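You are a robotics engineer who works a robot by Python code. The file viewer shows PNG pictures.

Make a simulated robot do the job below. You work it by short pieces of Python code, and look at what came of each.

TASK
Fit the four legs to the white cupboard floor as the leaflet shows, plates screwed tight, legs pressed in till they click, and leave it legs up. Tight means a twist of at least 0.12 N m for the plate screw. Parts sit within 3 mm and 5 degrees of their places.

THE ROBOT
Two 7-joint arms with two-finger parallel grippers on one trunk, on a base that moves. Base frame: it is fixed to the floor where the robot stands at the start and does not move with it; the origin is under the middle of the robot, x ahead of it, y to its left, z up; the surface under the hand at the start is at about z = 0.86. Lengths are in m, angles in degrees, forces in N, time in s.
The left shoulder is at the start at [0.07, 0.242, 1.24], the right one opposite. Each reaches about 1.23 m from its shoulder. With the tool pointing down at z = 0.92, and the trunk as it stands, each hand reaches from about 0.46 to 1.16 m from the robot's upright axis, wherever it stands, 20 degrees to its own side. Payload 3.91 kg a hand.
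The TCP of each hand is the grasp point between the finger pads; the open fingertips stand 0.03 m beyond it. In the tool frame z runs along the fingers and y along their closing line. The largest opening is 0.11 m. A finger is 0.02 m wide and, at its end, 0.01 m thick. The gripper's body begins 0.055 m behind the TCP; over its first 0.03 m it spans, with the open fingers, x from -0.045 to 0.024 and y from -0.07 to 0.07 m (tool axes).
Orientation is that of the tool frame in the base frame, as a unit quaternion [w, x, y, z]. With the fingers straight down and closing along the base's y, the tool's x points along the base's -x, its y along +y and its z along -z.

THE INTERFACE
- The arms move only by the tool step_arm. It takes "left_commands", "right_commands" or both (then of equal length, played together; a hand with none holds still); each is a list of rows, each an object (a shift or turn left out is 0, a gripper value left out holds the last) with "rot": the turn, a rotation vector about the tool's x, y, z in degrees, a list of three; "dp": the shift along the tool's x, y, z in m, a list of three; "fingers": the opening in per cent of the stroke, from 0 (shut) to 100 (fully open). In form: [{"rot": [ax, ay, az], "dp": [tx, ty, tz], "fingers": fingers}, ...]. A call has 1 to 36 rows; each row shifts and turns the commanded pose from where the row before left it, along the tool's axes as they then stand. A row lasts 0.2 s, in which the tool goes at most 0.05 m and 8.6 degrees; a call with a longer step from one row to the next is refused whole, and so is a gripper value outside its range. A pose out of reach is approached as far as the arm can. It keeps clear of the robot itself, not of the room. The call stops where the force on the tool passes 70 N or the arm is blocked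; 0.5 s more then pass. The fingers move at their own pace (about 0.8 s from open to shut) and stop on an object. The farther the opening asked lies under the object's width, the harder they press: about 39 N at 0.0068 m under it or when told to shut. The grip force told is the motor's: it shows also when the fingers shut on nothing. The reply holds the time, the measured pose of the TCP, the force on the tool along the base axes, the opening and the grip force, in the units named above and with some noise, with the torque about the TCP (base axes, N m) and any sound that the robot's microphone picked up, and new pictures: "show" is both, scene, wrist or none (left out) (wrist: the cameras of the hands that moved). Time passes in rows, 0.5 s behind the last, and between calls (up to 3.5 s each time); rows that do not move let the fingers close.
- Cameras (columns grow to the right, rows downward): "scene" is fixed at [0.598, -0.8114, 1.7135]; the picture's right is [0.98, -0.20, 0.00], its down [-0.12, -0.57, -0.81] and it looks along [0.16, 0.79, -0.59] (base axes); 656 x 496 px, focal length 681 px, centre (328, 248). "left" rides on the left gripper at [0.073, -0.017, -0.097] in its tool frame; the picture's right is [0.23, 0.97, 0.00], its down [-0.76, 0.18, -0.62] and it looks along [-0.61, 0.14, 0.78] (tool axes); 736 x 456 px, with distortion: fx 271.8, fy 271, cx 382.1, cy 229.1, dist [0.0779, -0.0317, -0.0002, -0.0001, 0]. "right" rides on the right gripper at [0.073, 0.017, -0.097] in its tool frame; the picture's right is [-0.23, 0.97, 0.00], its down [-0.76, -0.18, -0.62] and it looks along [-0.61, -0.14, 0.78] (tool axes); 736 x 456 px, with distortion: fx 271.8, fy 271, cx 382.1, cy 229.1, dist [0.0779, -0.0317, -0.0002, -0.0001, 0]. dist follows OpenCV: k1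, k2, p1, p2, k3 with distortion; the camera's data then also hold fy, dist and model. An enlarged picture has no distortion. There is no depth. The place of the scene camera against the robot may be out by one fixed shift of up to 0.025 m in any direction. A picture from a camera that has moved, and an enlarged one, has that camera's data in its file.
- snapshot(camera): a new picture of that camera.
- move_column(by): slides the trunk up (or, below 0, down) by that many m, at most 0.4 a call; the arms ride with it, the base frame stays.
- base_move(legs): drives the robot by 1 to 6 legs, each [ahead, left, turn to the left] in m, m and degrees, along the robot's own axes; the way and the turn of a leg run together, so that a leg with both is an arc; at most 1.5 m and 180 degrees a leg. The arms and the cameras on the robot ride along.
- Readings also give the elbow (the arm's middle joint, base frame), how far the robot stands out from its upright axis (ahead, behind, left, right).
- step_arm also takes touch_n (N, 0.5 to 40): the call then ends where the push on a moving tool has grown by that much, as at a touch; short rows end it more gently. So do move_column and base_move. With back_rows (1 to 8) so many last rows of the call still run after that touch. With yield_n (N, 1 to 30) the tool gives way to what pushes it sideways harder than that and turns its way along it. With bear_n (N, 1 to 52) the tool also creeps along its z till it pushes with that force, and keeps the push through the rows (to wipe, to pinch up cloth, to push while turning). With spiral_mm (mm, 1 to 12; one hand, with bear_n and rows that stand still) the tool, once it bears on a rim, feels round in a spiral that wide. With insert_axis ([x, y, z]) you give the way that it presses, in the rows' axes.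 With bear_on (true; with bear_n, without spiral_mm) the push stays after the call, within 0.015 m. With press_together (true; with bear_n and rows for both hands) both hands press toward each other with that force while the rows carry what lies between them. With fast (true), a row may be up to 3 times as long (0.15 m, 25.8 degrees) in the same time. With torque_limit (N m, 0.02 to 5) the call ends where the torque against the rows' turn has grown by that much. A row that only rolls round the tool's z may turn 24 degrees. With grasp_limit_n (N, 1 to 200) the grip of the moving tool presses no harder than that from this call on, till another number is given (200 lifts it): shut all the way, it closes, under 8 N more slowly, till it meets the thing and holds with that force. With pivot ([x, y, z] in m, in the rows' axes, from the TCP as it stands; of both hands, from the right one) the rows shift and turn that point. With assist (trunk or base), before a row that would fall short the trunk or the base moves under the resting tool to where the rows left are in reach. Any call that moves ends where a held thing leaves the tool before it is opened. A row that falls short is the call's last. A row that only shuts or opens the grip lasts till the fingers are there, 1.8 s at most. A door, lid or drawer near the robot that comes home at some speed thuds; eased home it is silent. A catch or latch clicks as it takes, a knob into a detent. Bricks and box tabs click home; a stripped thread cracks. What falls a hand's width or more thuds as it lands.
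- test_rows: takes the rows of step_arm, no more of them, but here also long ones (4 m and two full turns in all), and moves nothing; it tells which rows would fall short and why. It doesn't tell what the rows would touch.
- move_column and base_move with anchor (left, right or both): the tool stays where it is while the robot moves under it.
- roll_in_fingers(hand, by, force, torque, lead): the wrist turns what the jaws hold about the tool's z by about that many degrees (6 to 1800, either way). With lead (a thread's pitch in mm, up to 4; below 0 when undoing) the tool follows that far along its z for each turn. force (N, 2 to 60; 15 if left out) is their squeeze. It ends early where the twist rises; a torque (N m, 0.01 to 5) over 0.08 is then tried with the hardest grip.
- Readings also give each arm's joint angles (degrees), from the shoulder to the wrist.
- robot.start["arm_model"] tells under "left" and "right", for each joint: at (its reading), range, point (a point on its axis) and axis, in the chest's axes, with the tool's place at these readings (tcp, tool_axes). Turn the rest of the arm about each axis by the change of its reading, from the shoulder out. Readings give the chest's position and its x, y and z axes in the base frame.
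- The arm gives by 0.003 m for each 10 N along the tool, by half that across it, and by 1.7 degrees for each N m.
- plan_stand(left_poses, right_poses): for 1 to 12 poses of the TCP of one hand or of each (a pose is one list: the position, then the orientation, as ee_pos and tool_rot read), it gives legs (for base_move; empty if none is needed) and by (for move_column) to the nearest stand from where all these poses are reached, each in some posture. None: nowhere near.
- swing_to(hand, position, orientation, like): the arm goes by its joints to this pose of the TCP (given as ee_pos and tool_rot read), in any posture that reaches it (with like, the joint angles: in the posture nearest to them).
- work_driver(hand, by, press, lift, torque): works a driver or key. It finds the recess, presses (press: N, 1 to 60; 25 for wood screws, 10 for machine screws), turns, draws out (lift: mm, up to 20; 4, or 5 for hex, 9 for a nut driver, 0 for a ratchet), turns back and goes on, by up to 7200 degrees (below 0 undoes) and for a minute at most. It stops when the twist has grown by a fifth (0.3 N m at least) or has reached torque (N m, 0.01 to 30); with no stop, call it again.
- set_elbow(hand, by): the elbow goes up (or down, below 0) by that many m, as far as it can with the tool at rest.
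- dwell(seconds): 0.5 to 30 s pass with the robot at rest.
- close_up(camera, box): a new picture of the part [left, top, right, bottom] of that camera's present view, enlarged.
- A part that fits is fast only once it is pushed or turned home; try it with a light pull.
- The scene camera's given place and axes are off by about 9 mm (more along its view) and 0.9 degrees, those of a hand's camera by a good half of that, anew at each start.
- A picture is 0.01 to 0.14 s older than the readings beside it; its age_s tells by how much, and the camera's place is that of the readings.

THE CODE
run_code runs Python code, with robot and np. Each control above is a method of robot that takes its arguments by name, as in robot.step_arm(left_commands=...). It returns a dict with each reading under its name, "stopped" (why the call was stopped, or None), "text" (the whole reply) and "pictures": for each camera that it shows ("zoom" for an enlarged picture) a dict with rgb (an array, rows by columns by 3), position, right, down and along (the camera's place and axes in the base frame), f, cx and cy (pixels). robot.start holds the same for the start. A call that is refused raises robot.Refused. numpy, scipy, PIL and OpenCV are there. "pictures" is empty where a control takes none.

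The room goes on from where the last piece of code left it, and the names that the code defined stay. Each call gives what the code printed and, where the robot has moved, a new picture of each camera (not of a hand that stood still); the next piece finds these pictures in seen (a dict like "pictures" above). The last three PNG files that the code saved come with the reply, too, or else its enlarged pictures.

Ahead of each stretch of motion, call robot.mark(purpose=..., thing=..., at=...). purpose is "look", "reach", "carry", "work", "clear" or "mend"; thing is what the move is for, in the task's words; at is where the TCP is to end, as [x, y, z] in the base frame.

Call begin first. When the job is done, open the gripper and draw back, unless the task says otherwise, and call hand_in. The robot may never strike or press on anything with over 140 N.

Request:
begin()

```text
The code runs in /workdir/runs/start0.
t: 0.0
left_ee_pos: [0.5838, 0.391, 1.1992]
left_tool_rot: [-0.001, -0.001, 1.0, 0.0]
left_force: [-0.7, -0.1, -0.1]
left_wrist_torque: [0.02, 0.01, -0.01]
left_width: 0.1101
left_grip_force: 0.1
left_joint angles: [67.0, 68.4, -43.3, 125.3, 97.6, -115.1, 55.1]
left_elbow: [0.2839, 0.735, 1.1783]
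right_ee_pos: [0.7327, -0.1047, 1.1081]
right_tool_rot: [-0.001, 0.0, 1.0, -0.001]
right_force: [-0.1, 0.3, 0.9]
right_wrist_torque: [0.0, 0.0, -0.01]
right_width: 0.1101
right_grip_force: 0.0
right_joint angles: [95.0, 39.5, -89.0, 108.5, -85.5, 92.5, -110.9]
right_elbow: [0.5094, -0.5563, 1.2804]
trunk travel left (down, up): [-0.685, 0.255]
robot x, y, heading: [0.0026, 0.0011, -0.1]
stands out: [0.787, 0.27, 0.834, 0.634]
chest position: [0.0111, 0.0018, 1.2389]
chest axes: [[1.0, 0.0, -0.0088], [0.0, 1.0, -0.0019], [0.0088, 0.0019, 1.0]]
at 0 s; pictures: scene, right, left
```

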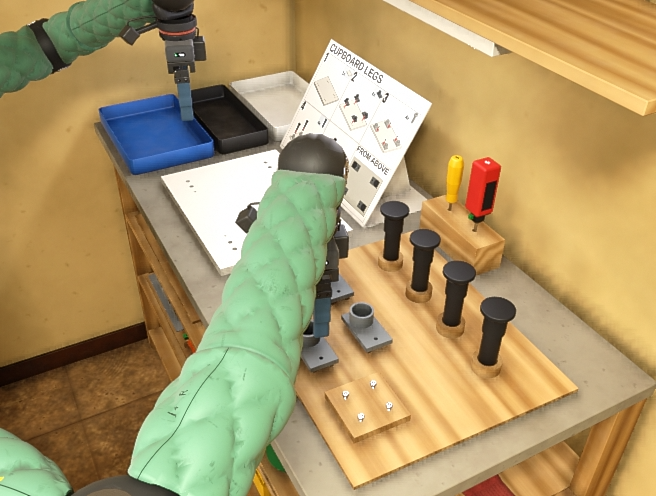

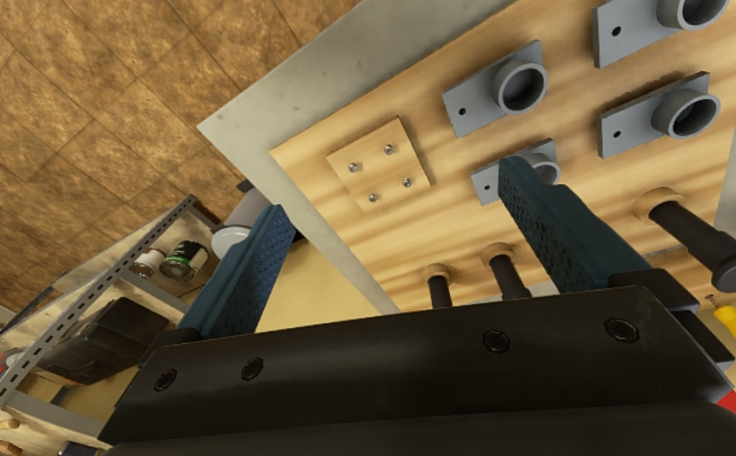

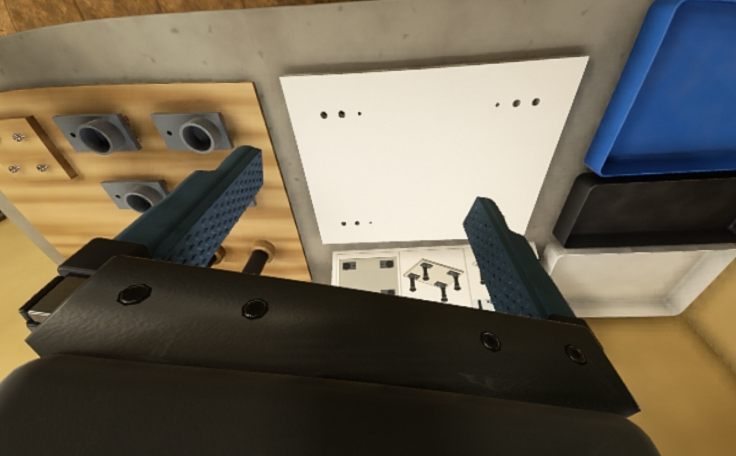

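```python
import pprint
from PIL import Image
s=robot.start
print({k:v for k,v in s.items() if k not in('pictures','text')})
for c,p in s['pictures'].items():
    print(c,{k:v for k,v in p.items() if k!='rgb'})
def cu(cam,box,name=None):
    r=robot.close_up(camera=cam,box=box)
    p=r['pictures']['zoom']
    if name: Image.fromarray(p['rgb']).save(name)
    return p
z1=cu('scene',[270,30,440,230],'a.png'); print({k:v for k,v in z1.items() if k!='rgb'},z1['rgb'].shape)
z2=cu('left',[320,235,500,315],'b.png')
z3=cu('scene',[400,140,530,290],'c.png')
```

```text
{'stopped': None, 't': 0.0, 'left_ee_pos': [0.5838, 0.391, 1.1992], 'left_tool_rot': [-0.001, -0.001, 1.0, 0.0], 'left_force': [-0.7, -0.1, -0.1], 'left_wrist_torque': [0.02, 0.01, -0.01], 'left_width': 0.1101, 'left_grip_force': 0.1, 'left_joint angles': [67.0, 68.4, -43.3, 125.3, 97.6, -115.1, 55.1], 'left_elbow': [0.2839, 0.735, 1.1783], 'right_ee_pos': [0.7327, -0.1047, 1.1081], 'right_tool_rot': [-0.001, 0.0, 1.0, -0.001], 'right_force': [-0.1, 0.3, 0.9], 'right_wrist_torque': [0.0, 0.0, -0.01], 'right_width': 0.1101, 'right_grip_force': 0.0, 'right_joint angles': [95.0, 39.5, -89.0, 108.5, -85.5, 92.5, -110.9], 'right_elbow': [0.5094, -0.5563, 1.2804], 'trunk travel left (down, up)': [-0.685, 0.255], 'robot x, y, heading': [0.0026, 0.0011, -0.1], 'stands out': [0.787, 0.27, 0.834, 0.634], 'chest position': [0.0111, 0.0018, 1.2389], 'chest axes': [[1.0, 0.0, -0.0088], [0.0, 1.0, -0.0019], [0.0088, 0.0019, 1.0]], 'arm_model': {'left': {'at': [67.02, 68.42, -43.25, 125.31, 97.62, -115.09, 55.1], 'range': [[-66.0, 170.0], [-23.0, 147.0], [-147.0, 147.0], [2.0, 144.0], [-164.0, 164.0], [-115.0, 115.0], [-172.0, 172.0]], 'point': [[0.0591, 0.1536, 0.0016], [0.0591, 0.2402, 0.0017], [0.1142, 0.3911, -0.0208], [0.275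, 0.7339, -0.0574], [0.3856, 0.6378, 0.0163], [0.5591, 0.3852, 0.1624], [0.56, 0.3854, 0.1074]], 'axis': [[0.0, -1.0, -0.0019], [0.3822, -0.0017, 0.9241], [-0.3398, -0.9302, 0.1388], [0.364, -0.2662, -0.8926], [-0.5112, 0.744, -0.4303], [-0.82, -0.5722, -0.0151], [-0.0164, -0.0029, 0.9999]], 'slides': [False, False, False, False, False, False, False], 'tcp': [0.5622, 0.3858, -0.0276], 'tool_axes': [[-0.9999, -0.0001, -0.0164], [-0.0002, 1.0, 0.0029], [0.0164, 0.0029, -0.9999]]}, 'right': {'at': [94.96, 39.54, -89.03, 108.52, -85.46, 92.5, -110.88], 'range': [[-66.0, 170.0], [-23.0, 147.0], [-147.0, 147.0], [2.0, 144.0], [-164.0, 164.0], [-115.0, 115.0], [-172.0, 172.0]], 'point': [[0.0591, -0.1582, 0.001], [0.0591, -0.2448, 0.0008], [0.1836, -0.3481, 0.0125], [0.4977, -0.5605, 0.0428], [0.5889, -0.4247, 0.0546], [0.7096, -0.1079, 0.0722], [0.7105, -0.1078, 0.0172]], 'axis': [[0.0, -1.0, -0.0019], [0.0953, 0.0019, -0.9955], [0.7677, -0.6367, 0.0723], [-0.106, -0.015, 0.9943], [0.3553, 0.9333, 0.0519], [-0.9342, 0.3565, -0.0146], [0.0166, 0.0026, -0.9999]], 'slides': [False, False, False, False, False, False, False], 'tcp': [0.7127, -0.1074, -0.1177], 'tool_axes': [[-0.9999, 0.0001, -0.0166], [0.0, 1.0, 0.0026], [0.0166, 0.0026, -0.9999]]}}}
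scene {'position': array([ 0.598 , -0.8114,  1.7135]), 'right': array([ 0.9795, -0.2013,  0.    ]), 'down': array([-0.1179, -0.5737, -0.8105]), 'along': array([ 0.1632,  0.7939, -0.5857]), 'f': 681.4, 'cx': 328.0, 'cy': 248.0, 'age_s': 0.032}
right {'position': array([ 0.6599, -0.087 ,  1.207 ]), 'right': array([ 2.286e-01,  9.735e-01, -9.000e-04]), 'down': array([ 0.7624, -0.1785,  0.6219]), 'along': array([ 0.6054, -0.1428, -0.783 ]), 'f': 271.8, 'cx': 382.1, 'cy': 229.1, 'fy': 271.0, 'dist': array([ 0.0779, -0.0317, -0.0002, -0.0001,  0.    ]), 'model': 'radial', 'age_s': 0.044}
left {'position': array([0.5102, 0.3725, 1.2957]), 'right': array([-2.270e-01,  9.739e-01, -2.000e-04]), 'down': array([0.7628, 0.1779, 0.6217]), 'along': array([ 0.6055,  0.141 , -0.7832]), 'f': 271.8, 'cx': 382.1, 'cy': 229.1, 'fy': 271.0, 'dist': array([ 0.0779, -0.0317, -0.0002, -0.0001,  0.    ]), 'model': 'radial', 'age_s': 0.035}
{'position': array([ 0.598 , -0.8114,  1.7135]), 'right': array([ 0.9795, -0.2013,  0.    ]), 'down': array([-0.1179, -0.5737, -0.8105]), 'along': array([ 0.1632,  0.7939, -0.5857]), 'f': 1689.8, 'cx': 261.0, 'cy': 540.6, 'age_s': 0.032} (496, 656, 3)
at 0 s; pictures: a.png, b.png, c.png
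```

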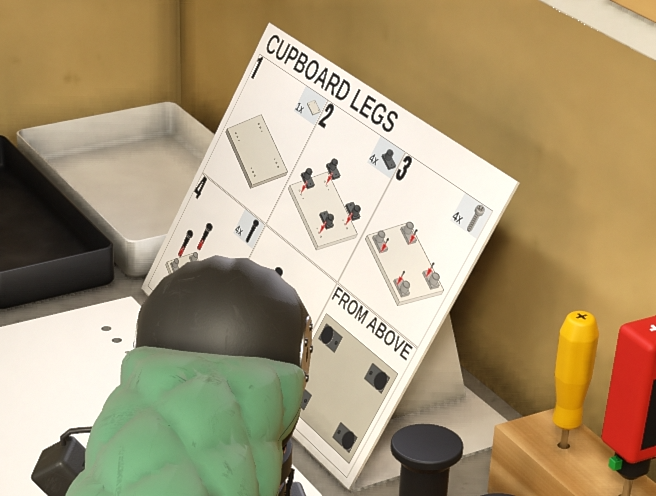

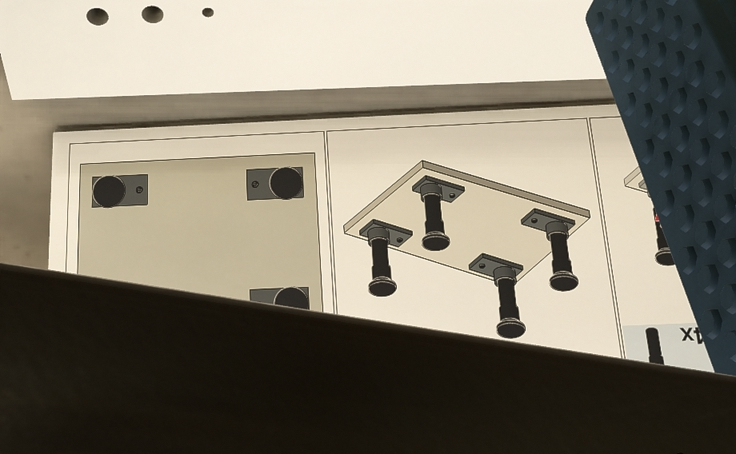

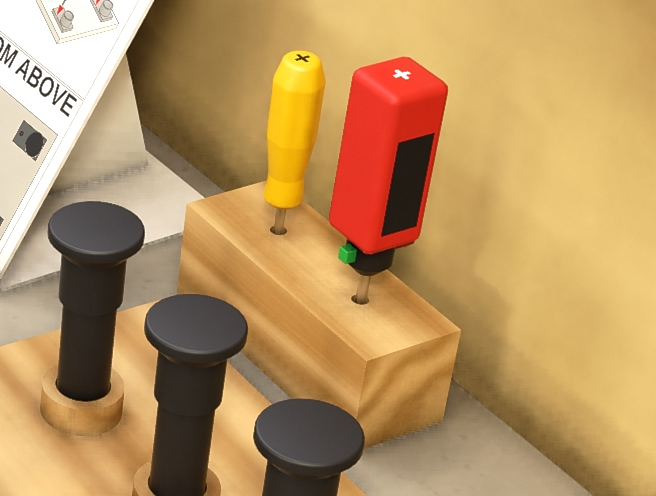

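```python
z1=cu('scene',[325,70,390,140],'a.png')
z2=cu('scene',[360,85,430,160],'b.png')
z3=cu('right',[430,20,736,220],'c.png')
```

```text
at 0 s; pictures: a.png, b.png, c.png
```

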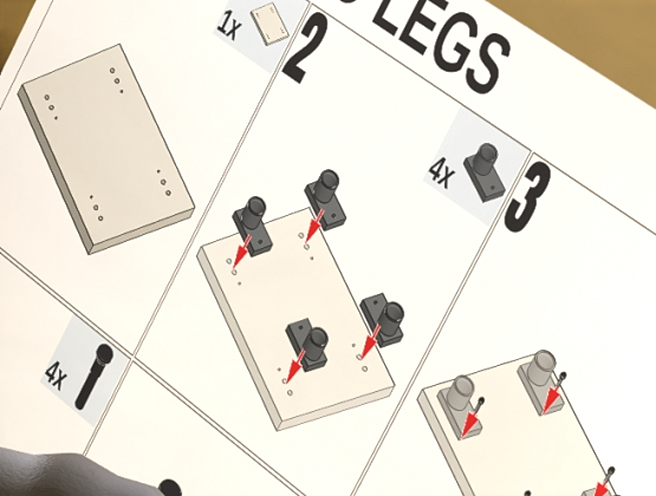

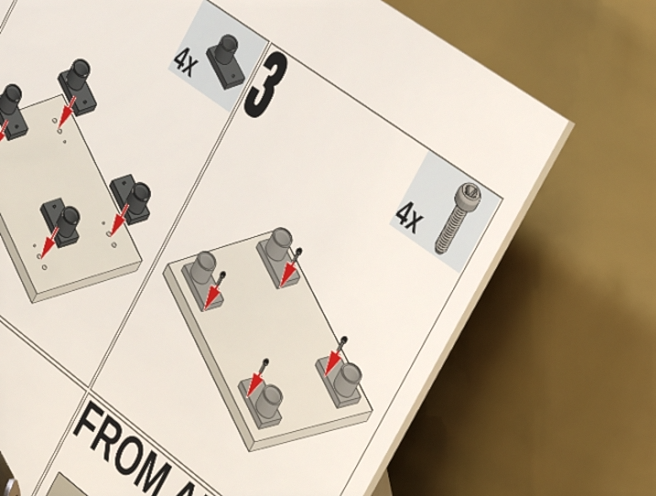

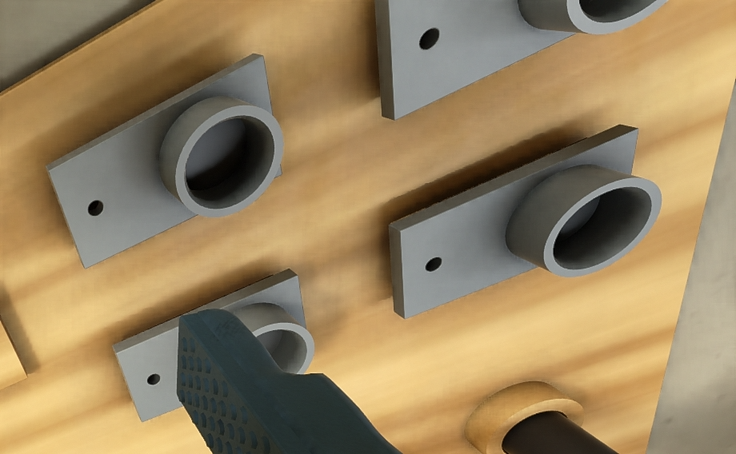

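```python
z1=cu('scene',[320,365,420,445],'a.png')
z2=cu('scene',[290,270,410,380],'b.png')
z3=cu('right',[320,110,440,220],'c.png')
```

```text
at 0 s; pictures: a.png, b.png, c.png
```

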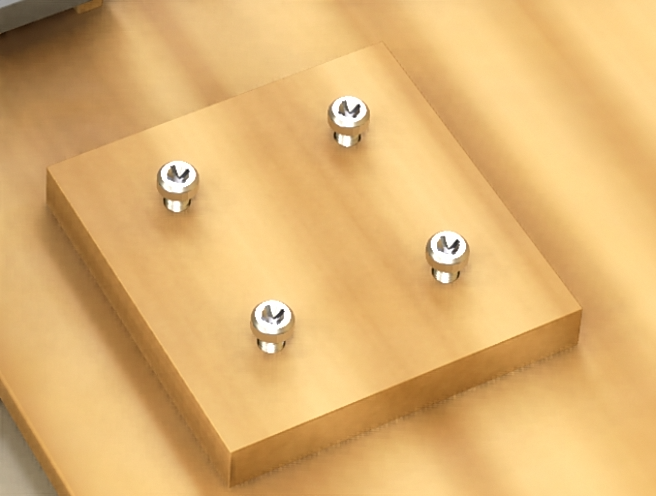

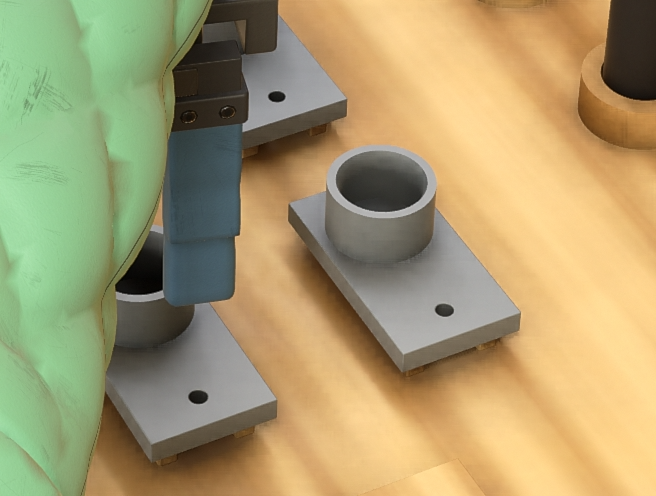

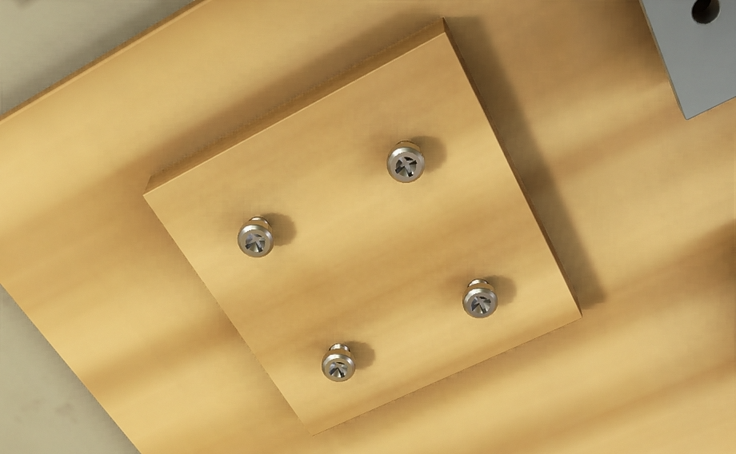

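```python
import cv2
from scipy.spatial.transform import Rotation as Rot
Z={}
def cu(cam,box,name=None):
    r=robot.close_up(camera=cam,box=box)
    p=dict(r['pictures']['zoom']); p['cam']=cam
    if name:
        Image.fromarray(p['rgb']).save(name+'.png'); Z[name]=p
    return p
r=robot.close_up(camera='left',box=[260,40,620,260]); print({k:v for k,v in r.items() if k!='pictures'})
cu('left',[260,40,620,260],'L0a')
cu('left',[0,70,260,230],'L0b')
cu('scene',[150,140,330,280],'S0a')
for n in Z: print(n,{k:v for k,v in Z[n].items() if k!='rgb'})
```

```text
{'stopped': None, 'text': '2.11 times; it has an f, cx and cy of its own', '2.11 times; it has an f, cx and cy of its own': ''}
L0a {'position': array([0.5102, 0.3725, 1.2957]), 'right': array([-2.270e-01,  9.739e-01, -2.000e-04]), 'down': array([0.7628, 0.1779, 0.6217]), 'along': array([ 0.6055,  0.141 , -0.7832]), 'f': 572.8, 'cx': 253.5, 'cy': 388.4, 'age_s': 0.035, 'cam': 'left'}
L0b {'position': array([0.5102, 0.3725, 1.2957]), 'right': array([-2.270e-01,  9.739e-01, -2.000e-04]), 'down': array([0.7628, 0.1779, 0.6217]), 'along': array([ 0.6055,  0.141 , -0.7832]), 'f': 775.4, 'cx': 1073.4, 'cy': 449.7, 'age_s': 0.035, 'cam': 'left'}
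S0a {'position': array([ 0.598 , -0.8114,  1.7135]), 'right': array([ 0.9795, -0.2013,  0.    ]), 'down': array([-0.1179, -0.5737, -0.8105]), 'along': array([ 0.1632,  0.7939, -0.5857]), 'f': 2414.0, 'cx': 639.8, 'cy': 382.6, 'age_s': 0.032, 'cam': 'scene'}
at 0 s; pictures: L0a.png, L0b.png, S0a.png
```

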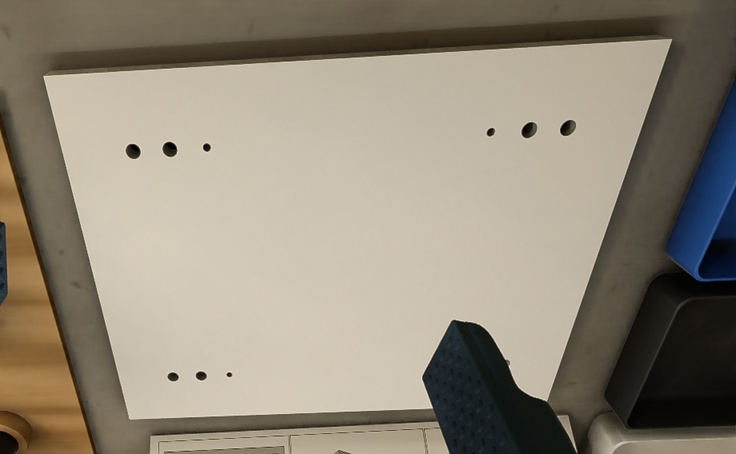

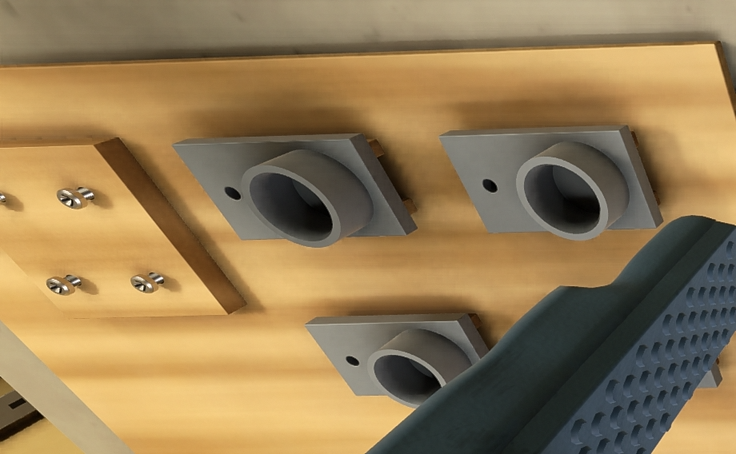

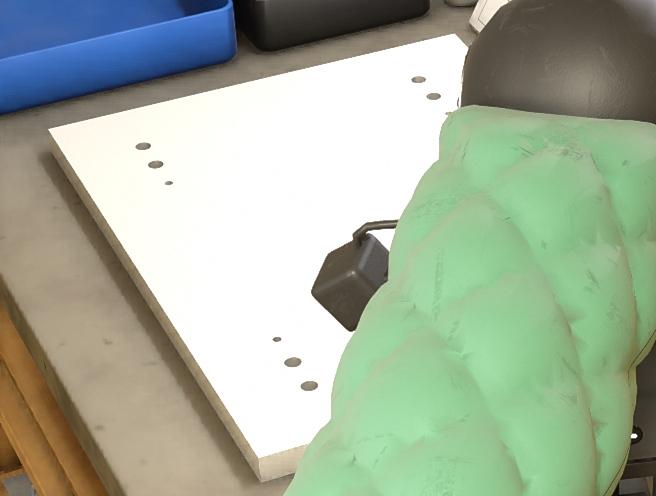

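```python
np.set_printoptions(precision=4,suppress=True,linewidth=160)
def ray(p,uv):
    u,v=uv
    if 'dist' in p:
        K=np.array([[p['f'],0,p['cx']],[0,p['fy'],p['cy']],[0,0,1.]])
        x,y=cv2.undistortPoints(np.array([[[u,v]]],float),K,np.array(p['dist']))[0,0]
    else:
        x=(u-p['cx'])/p['f']; y=(v-p['cy'])/p['f']
    d=np.array(p['along'])+x*np.array(p['right'])+y*np.array(p['down'])
    return np.array(p['position']),d/np.linalg.norm(d)
def onz(p,uv,z):
    o,d=ray(p,uv); return o+d*(z-o[2])/d[2]
def tri(obs):
    A=np.zeros((3,3));b=np.zeros(3);rs=[ray(p,uv) for p,uv in obs]
    for o,d in rs:
        M=np.eye(3)-np.outer(d,d);A+=M;b+=M@o
    X=np.linalg.solve(A,b)
    return X,np.array([np.linalg.norm(np.cross(X-o,d)) for o,d in rs])
def proj(p,X):
    d=np.array(X)-p['position'];z=d@p['along'];x=d@p['right']/z;y=d@p['down']/z
    if 'dist' in p:
        k1,k2,p1,p2,k3=p['dist'];r2=x*x+y*y;s=1+k1*r2+k2*r2*r2
        x,y=x*s+2*p1*x*y+p2*(r2+2*x*x),y*s+p1*(r2+2*y*y)+2*p2*x*y
        return np.array([p['cx']+p['f']*x,p['cy']+p['fy']*y])
    return np.array([p['cx']+p['f']*x,p['cy']+p['f']*y])
cu('scene',[320,365,420,445],'S0scr');cu('scene',[290,270,410,380],'S0pl');cu('right',[320,110,440,220],'R0scr');cu('right',[430,20,736,220],'R0pl');cu('scene',[400,140,530,290],'S0dr')
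L,S=Z['L0a'],Z['S0a']
for n,a,b in [('A1',(133,151),(309,385)),('A2',(170,149),(292.5,362)),('A3',(207,147.5),(277,339)),('B3',(491,132),(168.5,183)),('B2',(529,130),(155.5,164)),('B1',(568,128),(143,146)),('cA',(44,76),(259,458)),('cB',(672,39),(49,129))]:
    print(n,*tri([(L,a),(S,b)]),onz(L,a,.878),onz(S,b,.878))
for a in [(173,377),(201,376),(229,375),(129,419)]: print(onz(L,a,.878))
for a in [(418,79),(433,96),(455,34)]: print(onz(S,a,.878))
print('plates')
print(tri([(Z['L0b'],(232,193)),(Z['R0pl'],(96,208)),(Z['S0pl'],(198,397))]))
print(tri([(Z['L0b'],(352,361)),(Z['R0pl'],(153,379)),(Z['S0pl'],(444,310))]))
print(tri([(Z['L0b'],(490,185)),(Z['R0pl'],(429,39))]))
print(tri([(Z['R0pl'],(433,264)),(Z['S0pl'],(277,97))]))
print('screws')
print(tri([(Z['L0b'],(70,198)),(Z['R0scr'],(406,165)),(Z['S0scr'],(178,174))]))
print(tri([(Z['L0b'],(143,283)),(Z['R0scr'],(481,302)),(Z['S0scr'],(349,109))]))
print(tri([(Z['L0b'],(59,285)),(Z['R0scr'],(339,367)),(Z['S0scr'],(448,245))]))
print(tri([(Z['R0scr'],(255,241)),(Z['S0scr'],(273,314))]))
cu('scene',[365,190,535,385],'S0legs');cu('scene',[435,145,515,240],'S0dr2');cu('right',[600,170,736,400],'R0leg')
```

```text
A1 [0.6374 0.3208 0.9044] [0.0004 0.0004] [0.6455 0.3173 0.878 ] [0.6391 0.358  0.878 ]
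A2 [0.6302 0.3443 0.9053] [0.0003 0.0003] [0.6383 0.3423 0.878 ] [0.6316 0.3835 0.878 ]
A3 [0.6234 0.3677 0.9065] [0.0002 0.0002] [0.6314 0.3673 0.878 ] [0.6245 0.4096 0.878 ]
B3 [0.5702 0.5375 0.9191] [0.0002 0.0002] [0.5771 0.5555 0.878 ] [0.5685 0.6071 0.878 ]
B2 [0.5634 0.5584 0.9217] [0.0004 0.0004] [0.57   0.5803 0.878 ] [0.5611 0.6339 0.878 ]
B1 [0.5566 0.5801 0.9235] [0.0005 0.0005] [0.5627 0.6056 0.878 ] [0.5537 0.66   0.878 ]
cA [0.6053 0.2627 0.9012] [0.0007 0.0007] [0.6116 0.2563 0.878 ] [0.6048 0.2931 0.878 ]
cB [0.4997 0.608  0.9273] [0.0024 0.0024] [0.501  0.6398 0.878 ] [0.4909 0.6966 0.878 ]
[0.8369 0.3728 0.878 ]
[0.8299 0.3976 0.878 ]
[0.823  0.4223 0.878 ]
[0.8976 0.3384 0.878 ]
[0.75   0.7163 0.878 ]
[0.7572 0.6894 0.878 ]
[0.7856 0.7791 0.878 ]
plates
(array([ 0.7536, -0.0201,  0.9024]), array([0.0048, 0.0082, 0.0052]))
(array([0.8524, 0.0056, 0.9031]), array([0.0057, 0.0076, 0.0042]))
(array([0.7224, 0.1107, 0.8965]), array([0.0048, 0.0048]))
(array([0.8078, 0.1122, 0.9333]), array([0.0006, 0.0006]))
screws
(array([ 0.7758, -0.1033,  0.9036]), array([0.0057, 0.0083, 0.0043]))
(array([ 0.8227, -0.0907,  0.9038]), array([0.0062, 0.0079, 0.0036]))
(array([ 0.8353, -0.138 ,  0.9031]), array([0.0063, 0.0077, 0.003 ]))
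(array([ 0.7874, -0.1537,  0.9128]), array([0.004, 0.004]))
at 0 s; pictures: S0legs.png, S0dr2.png, R0leg.png
```

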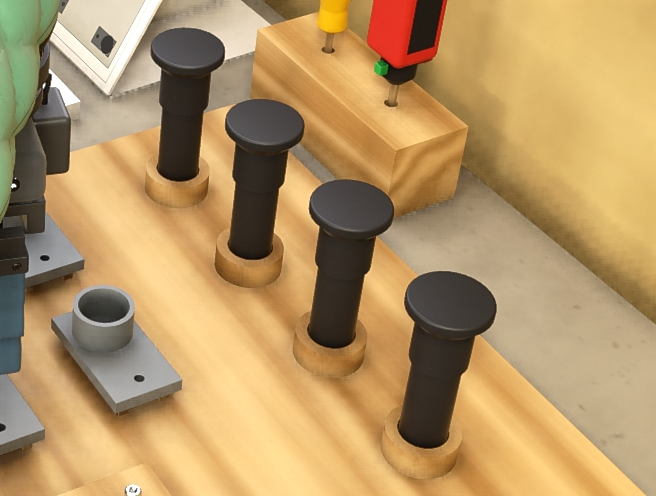

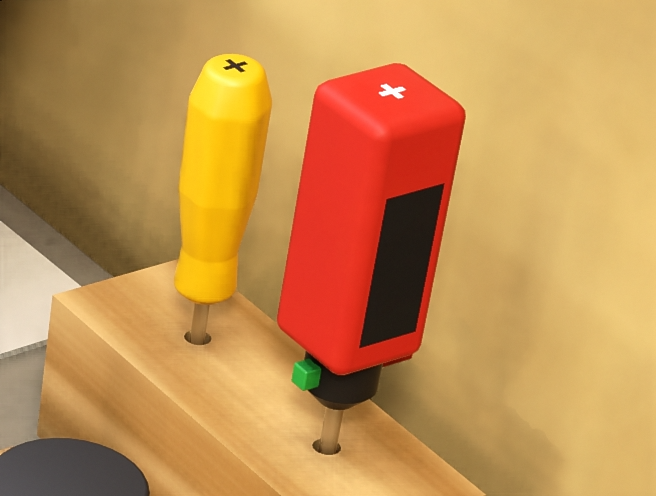

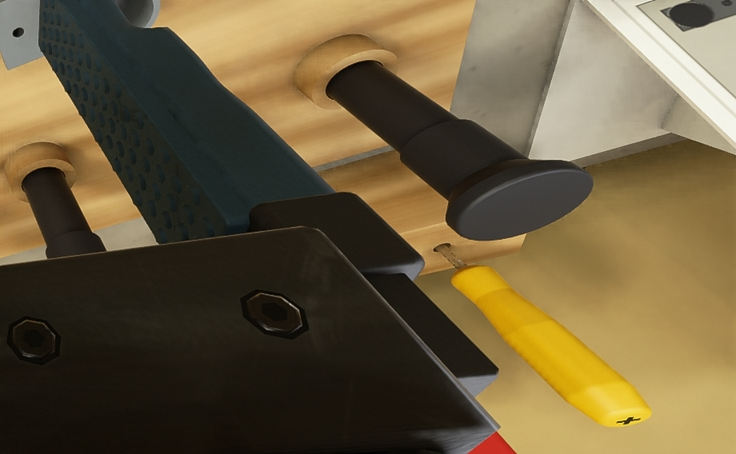

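```python
from scipy.optimize import least_squares
from scipy import ndimage as ndi
def snap(cam):
    p=dict(robot.snapshot(camera=cam)['pictures'][cam]);p['cam']=cam;return p
V={c:snap(c) for c in('scene','left','right')}
for c in V: print(c,V[c]['position'],V[c]['along'])
def zoom_at(cam,uv,k=6,name=None):
    W,H=(656,496) if cam=='scene' else (736,456)
    w,h=W/k/2,H/k/2
    u=min(max(uv[0],w),W-w);v=min(max(uv[1],h),H-h)
    return cu(cam,[int(round(u-w)),int(round(v-h)),int(round(u+w)),int(round(v+h))],name)
def full_uv(pz,uv):
    o,d=ray(pz,uv);return proj(V[pz['cam']],o+d)
def mont(ims,name,cols=2):
    h=max(i.shape[0] for i in ims);w=max(i.shape[1] for i in ims)
    rows=(len(ims)+cols-1)//cols
    M=np.zeros((rows*h,cols*w,3),np.uint8)
    for k,i in enumerate(ims): M[(k//cols)*h:(k//cols)*h+i.shape[0],(k%cols)*w:(k%cols)*w+i.shape[1]]=i
    Image.fromarray(M).save(name+'.png')
zoom_at('left',(235,170),5,'Lf1');zoom_at('left',(485,220),5,'Lf2')
cu('scene',[360,0,656,200],'S0shelf')
```

```text
scene [ 0.598  -0.8114  1.7135] [ 0.1632  0.7939 -0.5857]
left [0.5102 0.3725 1.2957] [ 0.6055  0.141  -0.7832]
right [ 0.6599 -0.087   1.207 ] [ 0.6054 -0.1428 -0.783 ]
at 0 s; pictures: Lf1.png, Lf2.png, S0shelf.png
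```

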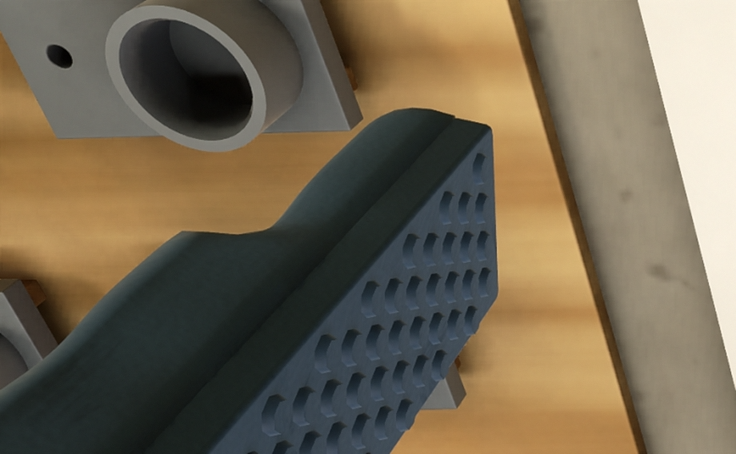

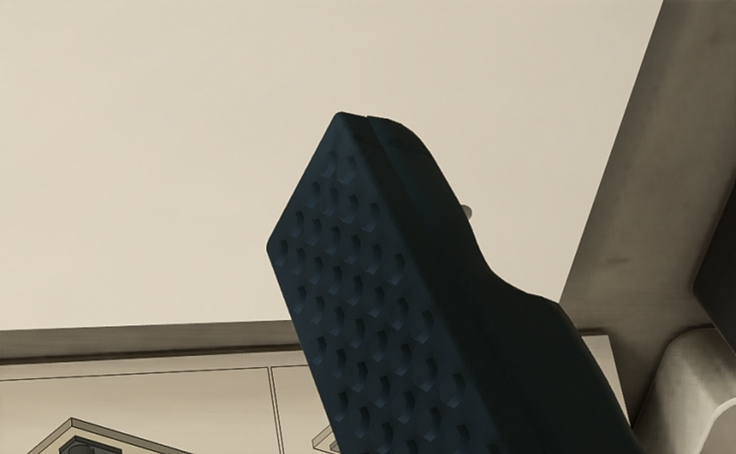

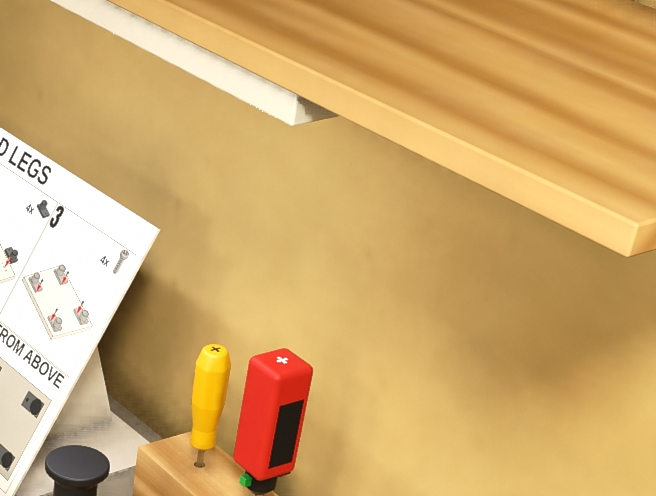

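```python
def Rcam(p):
    M=np.array([p['right'],p['down'],p['along']],float).T
    U,_,Vt=np.linalg.svd(M);return U@Vt
def nrm(p,uv):
    if 'dist' in p:
        K=np.array([[p['f'],0,p['cx']],[0,p['fy'],p['cy']],[0,0,1.]])
        return cv2.undistortPoints(np.array([[uv]],float),K,np.array(p['dist']))[0,0]
    return np.array([(uv[0]-p['cx'])/p['f'],(uv[1]-p['cy'])/p['f']])
CAL={c:np.zeros(6) for c in('scene','left','right')}
def cpose(p,cal=None):
    c=(cal or CAL)[p['cam']];R=Rcam(p)
    return np.array(p['position'])+R@c[:3],R@Rot.from_rotvec(c[3:]).as_matrix()
def ray(p,uv):
    o,R=cpose(p);x,y=nrm(p,uv);d=R@np.array([x,y,1.]);return o,d/np.linalg.norm(d)
def proj(p,X):
    o,R=cpose(p);d=R.T@(np.array(X)-o);x,y=d[:2]/d[2]
    if 'dist' in p:
        k1,k2,p1,p2,k3=p['dist'];r2=x*x+y*y;s=1+k1*r2+k2*r2*r2
        x,y=x*s+2*p1*x*y+p2*(r2+2*x*x),y*s+p1*(r2+2*y*y)+2*p2*x*y
        return np.array([p['cx']+p['f']*x,p['cy']+p['fy']*y])
    return np.array([p['cx']+p['f']*x,p['cy']+p['f']*y])
OBS=[]
def ob(pic,name,uv,sig=1.0):
    p=Z[pic] if isinstance(pic,str) else pic
    OBS.append(dict(cam=p['cam'],pos=np.array(p['position']),R=Rcam(p),xy=nrm(p,uv),name=name,sig=sig/p['f']))
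for n,a,b in [('A1',(133,151),(309,385)),('A2',(170,149),(292.5,362)),('A3',(207,147.5),(277,339)),('B3',(491,132),(168.5,183)),('B2',(529,130),(155.5,164)),('B1',(568,128),(143,146)),('cA',(44,76),(259,458)),('cB',(672,39),(49,129))]:
    ob('L0a',n,a);ob('S0a',n,b)
for n,a in zip(['C1','C2','C3','cC'],[(173,377),(201,376),(229,375),(129,419)]): ob('L0a',n,a)
for n,a in zip(['D1','D2','cD'],[(418,79),(433,96),(455,34)]): ob('S0a',n,a)
for n,l in {'h1':[('L0b',(232,193)),('R0pl',(96,208)),('S0pl',(198,397))],'h2':[('L0b',(352,361)),('R0pl',(153,379)),('S0pl',(444,310))],'h3':[('L0b',(490,185)),('R0pl',(429,39))],'h4':[('R0pl',(433,264)),('S0pl',(277,97))],
 's1':[('L0b',(70,198)),('R0scr',(406,165)),('S0scr',(178,174))],'s2':[('L0b',(143,283)),('R0scr',(481,302)),('S0scr',(349,109))],'s3':[('L0b',(59,285)),('R0scr',(339,367)),('S0scr',(448,245))],'s4':[('R0scr',(255,241)),('S0scr',(273,314))],
 'k1':[('L0b',(95,144)),('R0scr',(445,32)),('S0scr',(47,169))],'k2':[('L0b',(228,314)),('R0scr',(581,314)),('S0scr',(382,42))],
 'ytop':[('R0leg',(628,420)),('S0dr2',(235,66))],'yhole':[('R0leg',(442,247)),('S0dr2',(198,338))]}.items():
    for pic,uv in l: ob(pic,n,uv,2)
ob(V['right'],'b1',(269,152),.7);ob(V['scene'],'b1',(355,486),.7)
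ob(V['right'],'t1',(197,126),.7)
ob('L0b','b2',(718,43),2)
# finger pad corners in the tool frame
CT={'left':(np.array([0.073,-0.017,-0.097]),Rcam(dict(right=[0.2278,0.9737,0],down=[-0.7626,0.1782,-0.6218],along=[-0.6054,0.1419,0.7831]))),
    'right':(np.array([0.073,0.017,-0.097]),Rcam(dict(right=[-0.2278,0.9737,0],down=[-0.7626,-0.1782,-0.6218],along=[-0.6054,-0.1419,0.7831])))}
def tray(p,uv):
    c=CAL[p['cam']];t,R=CT[p['cam']];x,y=nrm(p,uv)
    d=R@Rot.from_rotvec(c[3:]).as_matrix()@np.array([x,y,1.]);return t+R@c[:3],d/np.linalg.norm(d)
def tonz(p,uv,z):
    o,d=tray(p,uv);return o+d*(z-o[2])/d[2]
FT=[('Lf1',(493,124)),('Lf1',(498,297)),('Lf2',(338,111)),('Lf2',(266,247))]
for pic,uv in FT: print(tonz(Z[pic],uv,.03))
def zgroup(n):
    if n[0] in 'ABCDc': return 'panel'
    return {'h':'plate','s':'screw','k':'block','b':'board','t':'table','r':'rim','g':'legtop'}.get(n[0],n)
P={}
def bundle(zprior={},verbose=True):
    names=sorted({o['name'] for o in OBS});groups=sorted({zgroup(n) for n in names});cams=list(CAL)
    for n in names:
        if n not in P:
            o=[o for o in OBS if o['name']==n][0];d=o['R']@np.r_[o['xy'],1];P[n]=o['pos']+d*(.9-o['pos'][2])/d[2]
    x0=np.r_[np.concatenate([CAL[c] for c in cams]),np.concatenate([P[n][:2] for n in names]),[np.mean([P[n][2] for n in names if zgroup(n)==g]) for g in groups]]
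    ci=np.array([cams.index(o['cam']) for o in OBS]);ni=np.array([names.index(o['name']) for o in OBS]);gi=np.array([groups.index(zgroup(n)) for n in names])
    pos=np.array([o['pos'] for o in OBS]);Rs=np.array([o['R'] for o in OBS]);xy=np.array([o['xy'] for o in OBS]);sg=np.array([o['sig'] for o in OBS])
    pri=np.array([[.015]*3+[.012]*3,[.004]*3+[.006]*3,[.004]*3+[.006]*3])
    def un(x):
        return x[:18].reshape(3,6),np.c_[x[18:18+2*len(names)].reshape(-1,2),x[18+2*len(names):][gi]]
    def f(x):
        c,X=un(x);Rd=Rot.from_rotvec(c[:,3:]).as_matrix()
        d=np.einsum('nji,nj->ni',Rs,X[ni]-pos)-c[ci,:3];d=np.einsum('nji,nj->ni',Rd[ci],d)
        return np.r_[((d[:,:2]/d[:,2:]-xy)/sg[:,None]).ravel(),(c/pri).ravel(),[(x[18+2*len(names)+groups.index(g)]-v[0])/v[1] for g,v in zprior.items()]]
    r=least_squares(f,x0,x_scale=.001);c,X=un(r.x)
    for i,k in enumerate(cams): CAL[k]=c[i]
    for i,n in enumerate(names): P[n]=X[i]
    if verbose:
        print('rms',np.sqrt(np.mean(r.fun**2)));print(CAL)
        for n in names: print(n,P[n])
bundle({'table':(.86,.003)})
for pic,uv in FT: print(tonz(Z[pic],uv,.03))
```

```text
[ 0.0094 -0.0607  0.03  ]
[-0.0102 -0.0608  0.03  ]
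[0.0086 0.051  0.03  ]
[-0.0108  0.0509  0.03  ]
rms 0.31573766650858004
{'scene': array([ 0.0021, -0.001 ,  0.0084, -0.0113,  0.0059, -0.008 ]), 'left': array([ 0.0004,  0.0042, -0.0017, -0.0015, -0.003 , -0.0032]), 'right': array([-0.0019, -0.0038,  0.0017,  0.0002, -0.0021, -0.0036])}
A1 [0.6475 0.3173 0.8854]
A2 [0.6403 0.3419 0.8854]
A3 [0.6334 0.3667 0.8854]
B1 [0.5651 0.6026 0.8854]
B2 [0.5722 0.5777 0.8854]
B3 [0.5793 0.5531 0.8854]
C1 [0.8378 0.3723 0.8854]
C2 [0.8308 0.3969 0.8854]
C3 [0.8238 0.4215 0.8854]
D1 [0.7543 0.6582 0.8854]
D2 [0.7613 0.633  0.8854]
b1 [ 0.7603 -0.2579  0.8758]
b2 [0.6318 0.2192 0.8758]
cA [0.6142 0.2561 0.8854]
cB [0.5042 0.6363 0.8854]
cC [0.8984 0.3382 0.8854]
cD [0.7885 0.7178 0.8854]
h1 [ 0.7584 -0.0266  0.897 ]
h2 [ 0.8582 -0.      0.897 ]
h3 [0.723  0.1071 0.897 ]
h4 [0.8227 0.1334 0.897 ]
k1 [ 0.751  -0.0931  0.8892]
k2 [ 0.8454 -0.0677  0.8892]
s1 [ 0.7808 -0.1101  0.8991]
s2 [ 0.8282 -0.0972  0.8991]
s3 [ 0.8409 -0.1448  0.8991]
s4 [ 0.7936 -0.1577  0.8991]
t1 [ 0.717  -0.3341  0.86  ]
yhole [1.0954 0.3019 0.9352]
ytop [1.0929 0.2971 1.0603]
[ 0.0049 -0.0617  0.03  ]
[-0.0154 -0.0618  0.03  ]
[0.0043 0.0535 0.03  ]
[-0.0157  0.0534  0.03  ]
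at 0 s; pictures: none, as the robot has not moved
```

```python
th=np.radians(16);ex=np.array([np.cos(th),np.sin(th),0]);ey=np.array([-np.sin(th),np.cos(th),0]);ez=np.array([0,0,1.])
def T(X): return np.array([X@ex,X@ey,X[2]])
S=V['scene']
for uv in [(655,396),(505,258),(95,123),(265,440),(420,190)]: print('table',T(onz(S,uv,.86)))
print(T(P['t1']),T(P['cA']),T(P['cB']),T(P['cC']))
cu('scene',[590,0,656,50],'S0sh2')
sh=Z['S0shelf']
for z in (1.35,1.4,1.45,1.5):
    print(z,'front corner top',T(onz(sh,(638,225),z)),'front far',T(onz(sh,(138,0),z)),'back',T(onz(sh,(640,4),z)))
for uv in [(187,49),(265,122),(351,204),(450,299)]:
    print([onz(Z['S0legs'],uv,z) for z in (1.0,1.01,1.02)])
for uv in [(177,186),(248,263),(329,350),(421,449)]: print('base',onz(Z['S0legs'],uv,.876))
print('drv',onz(Z['S0dr2'],(327,447),.935),[onz(Z['S0dr2'],(392,91),z) for z in (1.08,1.09,1.1)])
for uv in [(332,39),(432,104)]: print('leaflet',[T(onz(S,uv,z)) for z in (1.05,1.1,1.15)])
for uv in [(280,148),(365,226)]: print('leaflet foot',T(onz(S,uv,.862)))
zoom_at('right',(275,225),5,'Rf1');zoom_at('right',(510,180),5,'Rf2');
```

```text
table [ 1.1837 -0.5262  0.86  ]
table [ 1.2059 -0.1218  0.86  ]
table [0.5904 0.8799 0.86  ]
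table [ 0.5839 -0.3165  0.86  ]
table [1.1982 0.1804 0.86  ]
[ 0.5971 -0.5187  0.86  ] [0.661  0.0769 0.8854] [0.6601 0.4727 0.8854] [0.9568 0.0774 0.8854]
1.35 front corner top [ 1.0897 -0.4174  1.35  ] front far [1.0709 0.0623 1.35  ] back [ 1.426  -0.1202  1.35  ]
1.4 front corner top [ 0.9877 -0.49    1.4   ] front far [ 0.9715 -0.077   1.4   ] back [ 1.2772 -0.2341  1.4   ]
1.45 front corner top [ 0.8857 -0.5626  1.45  ] front far [ 0.8721 -0.2163  1.45  ] back [ 1.1284 -0.3481  1.45  ]
1.5 front corner top [ 0.7837 -0.6352  1.5   ] front far [ 0.7727 -0.3557  1.5   ] back [ 0.9796 -0.462   1.5   ]
[array([0.9505, 0.2303, 1.    ]), array([0.9456, 0.2157, 1.01  ]), array([0.9407, 0.2011, 1.02  ])]
[array([0.9785, 0.1298, 1.    ]), array([0.9732, 0.1166, 1.01  ]), array([0.9679, 0.1035, 1.02  ])]
[array([1.0053, 0.03  , 1.    ]), array([0.9996, 0.0183, 1.01  ]), array([0.9939, 0.0065, 1.02  ])]
[array([ 1.0321, -0.0714,  1.    ]), array([ 1.026 , -0.0817,  1.01  ]), array([ 1.02 , -0.092,  1.02 ])]
base [0.9492 0.2235 0.876 ]
base [0.9755 0.1233 0.876 ]
base [1.0025 0.0225 0.876 ]
base [ 1.0295 -0.0789  0.876 ]
drv [1.1179 0.2209 0.935 ] [array([1.1273, 0.2358, 1.08  ]), array([1.119 , 0.2192, 1.09  ]), array([1.1106, 0.2027, 1.1   ])]
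leaflet [array([1.2378, 0.7074, 1.05  ]), array([1.171 , 0.5826, 1.1   ]), array([1.1041, 0.4577, 1.15  ])]
leaflet [array([1.2438, 0.2302, 1.05  ]), array([1.1765, 0.1415, 1.1   ]), array([1.1093, 0.0528, 1.15  ])]
leaflet foot [0.9861 0.5159 0.862 ]
leaflet foot [1.0045 0.1067 0.862 ]
at 0 s; pictures: S0sh2.png, Rf1.png, Rf2.png
```

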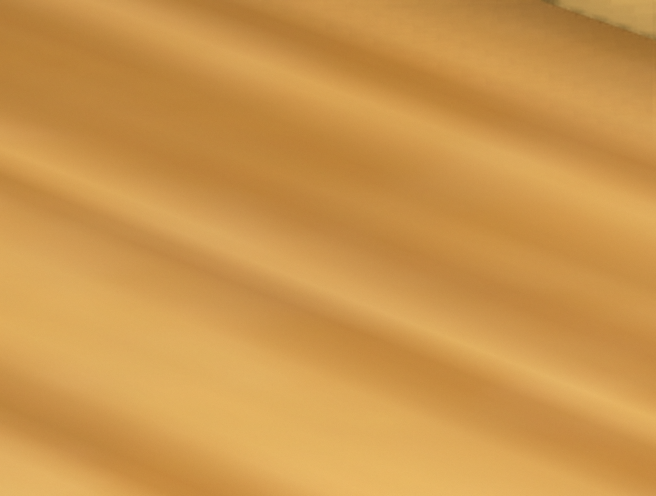

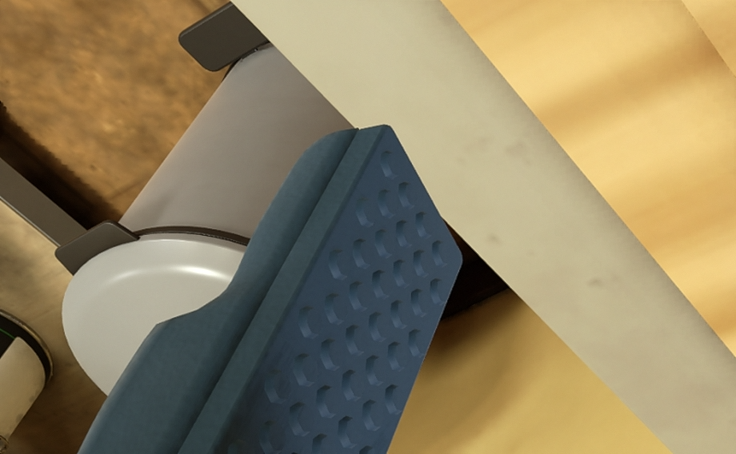

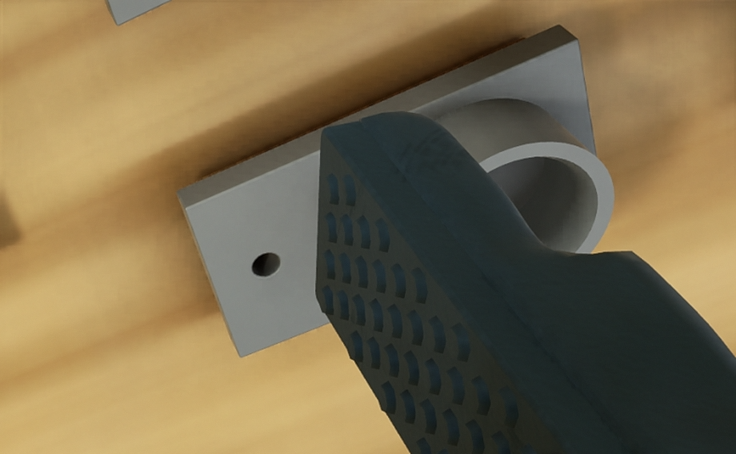

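```python
R0=np.diag([-1.,1,-1])
def Ryaw(deg): return Rot.from_euler('z',deg,degrees=True).as_matrix()@R0
def quat(R):
    q=Rot.from_matrix(R).as_quat();return [float(q[3]),*map(float,q[:3])]
def Rq(q): return Rot.from_quat([q[1],q[2],q[3],q[0]]).as_matrix()
def ps(X,y): return [*map(float,X),*quat(Ryaw(y))]
poses=[ps([1.118,.221,1.05],16),ps([1.118,.221,1.12],16),ps([1.03,-.079,1.0],16),ps([.79,-.158,1.06],16),ps([.57,.59,.92],16),ps([.757,.645,.92],16),ps([.644,.33,.92],16),ps([.834,.385,.92],-164),ps([.748,.01,.93],-164),ps([.633,.367,1.12],16)]
print(robot.plan_stand(left_poses=poses))
for z in (1.37,1.38,1.39,1.4): print(z,T(onz(sh,(293,126),z)),T(onz(sh,(299,98),z)),T(onz(sh,(335,117),z)),T(onz(sh,(627,256),z)))
print('left wall',T(onz(S,(0,387),0)),T(onz(S,(145,338),0)))
FT+= [('Rf1',(389,123)),('Rf1',(464,256)),('Rf2',(321,128)),('Rf2',(316,296))]
for pic,uv in FT: print(tonz(Z[pic],uv,.03))
```

```text
{'stopped': None, 'text': 'legs: [[0.225, -0.075, 0.0]]\nby: 0.0', 'legs': [[0.225, -0.075, 0.0]], 'by': 0.0, 'pictures': {}}
1.37 [ 0.9731 -0.2486  1.37  ] [ 1.0075 -0.2116  1.37  ] [ 1.0063 -0.2481  1.37  ] [ 1.0131 -0.4712  1.37  ]
1.38 [ 0.9549 -0.269   1.38  ] [ 0.9883 -0.233   1.38  ] [ 0.9872 -0.2684  1.38  ] [ 0.9937 -0.4849  1.38  ]
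1.39 [ 0.9368 -0.2893  1.39  ] [ 0.9691 -0.2545  1.39  ] [ 0.9681 -0.2888  1.39  ] [ 0.9744 -0.4987  1.39  ]
1.4 [ 0.9186 -0.3096  1.4   ] [ 0.9499 -0.2759  1.4   ] [ 0.9489 -0.3092  1.4   ] [ 0.955  -0.5125  1.4   ]
left wall [0.1248 0.9062 0.    ] [0.6101 0.9165 0.    ]
[ 0.0049 -0.0617  0.03  ]
[-0.0154 -0.0618  0.03  ]
[0.0043 0.0535 0.03  ]
[-0.0157  0.0534  0.03  ]
[ 0.0091 -0.056   0.03  ]
[-0.0102 -0.0558  0.03  ]
[0.0088 0.0566 0.03  ]
[-0.0106  0.0566  0.03  ]
at 0 s; pictures: scene
```

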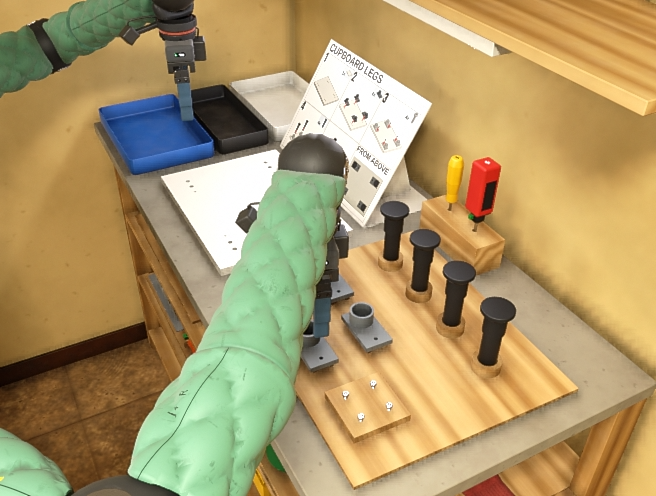

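```python
AM=robot.start['arm_model']
def fk(side,q):
    m=AM[side];R=np.eye(3);t=np.zeros(3);pts=[]
    for i in range(7):
        p=np.array(m['point'][i]);a=np.array(m['axis'][i]);a=a/np.linalg.norm(a)
        pts.append(R@p+t)
        Ri=Rot.from_rotvec(a*np.radians(q[i]-m['at'][i])).as_matrix()
        t=t+R@(p-Ri@p);R=R@Ri
    return R@np.array(m['tcp'])+t,R@np.array(m['tool_axes']).T,pts
def ik(side,X,Rt,q0,chest):
    rg=np.array(AM[side]['range']);q0=np.clip(q0,rg[:,0]+.5,rg[:,1]-.5)
    def f(q):
        x,R,pts=fk(side,q)
        return np.r_[(x+chest-X)*1000,Rot.from_matrix(R.T@Rt).as_rotvec()*300,3*((q-rg.mean(1))/(rg[:,1]-rg[:,0])*2)**4*.3,(q-q0)*.002]
    r=least_squares(f,q0,bounds=(rg[:,0],rg[:,1]));return r.x,np.linalg.norm(r.fun[:6]),fk(side,r.x)[2][3]+chest
chest=np.array([.0111+.15+.01,.0018-.05,1.232])
for p in poses:
    q,e,el=ik('left',np.array(p[:3]),Rq(p[3:]),np.array(AM['left']['at'])*[1,1,1,1,1,1,1 if abs(p[5])>.5 else -2],chest);print(p[:3],q.round(0),round(e,2),el)
```

```text
[1.118, 0.221, 1.05] [ 94.  36. -98.  71.  95. -87.  51.] 0.0 [0.6894 0.4782 1.2669]
[1.118, 0.221, 1.12] [ 100.   35. -100.   71.   99.  -89.   51.] 0.0 [0.6863 0.4743 1.3123]
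[1.03, -0.079, 1.0] [ 91.  19. -98.  80.  93. -83.  76.] 0.0 [0.7532 0.3341 1.247 ]
[0.79, -0.158, 1.06] [ 100.   19. -100.  110.   98.  -81.  105.] 0.0 [0.7452 0.335  1.3245]
[0.57, 0.59, 0.92] [ 42. 108. -69. 126.  87. -62.  37.] 0.0 [0.1471 0.7157 1.3465]
[0.757, 0.645, 0.92] [ 48.  89. -61. 103.  86. -78.  31.] 0.0 [0.276  0.7319 1.218 ]
[0.644, 0.33, 0.92] [ 62.  81. -78. 137.  76. -82.  72.] 0.0 [0.3403 0.7206 1.1857]
[0.834, 0.385, 0.92] [  76.   70.  -88.  112.   82.  -82. -122.] 0.0 [0.4429 0.6883 1.1855]
[0.748, 0.01, 0.93] [  86.   38. -100.  123.   81.  -81.  -78.] 0.0 [0.6758 0.4989 1.1998]
[0.633, 0.367, 1.12] [ 88.  87. -78. 138.  98. -97.  67.] 0.0 [0.2954 0.7301 1.2411]
at 0 s; pictures: none, as the robot has not moved
```

```python
LOG=[]
def show(r):
    global last
    last=r;LOG.append({k:v for k,v in r.items() if k!='pictures'});print(r['text'])
robot.mark(purpose='reach',thing='plates (step up to the bench)',at=[0.714,0.341,1.199])
show(robot.base_move(legs=[[0.13,-0.05,0]]))
```

```text
t: 2.0
left_ee_pos: [0.7105, 0.3421, 1.1998]
left_tool_rot: [0.0, -0.001, 1.0, -0.001]
left_force: [-0.4, -0.8, 1.0]
left_wrist_torque: [-0.02, -0.02, 0.03]
left_width: 0.1101
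left_grip_force: 0.1
left_joint angles: [67.0, 68.6, -43.1, 125.4, 97.8, -115.0, 55.1]
left_elbow: [0.4146, 0.6871, 1.178]
right_ee_pos: [0.8599, -0.1519, 1.1104]
right_tool_rot: [0.0, 0.0, 1.0, -0.002]
right_force: [1.5, 0.0, 0.4]
right_wrist_torque: [0.01, -0.02, -0.01]
right_width: 0.1101
right_grip_force: 0.3
right_joint angles: [95.0, 39.6, -89.0, 108.7, -85.4, 92.6, -110.8]
right_elbow: [0.6391, -0.6071, 1.2792]
trunk travel left (down, up): [-0.685, 0.255]
robot x, y, heading: [0.1292, -0.0487, -0.1]
stands out: [0.784, 0.27, 0.835, 0.633]
chest position: [0.1405, -0.047, 1.2383]
chest axes: [[1.0, 0.0003, -0.0076], [-0.0003, 1.0, -0.0023], [0.0076, 0.0023, 1.0]]
at 2 s; pictures: scene, right, left
```

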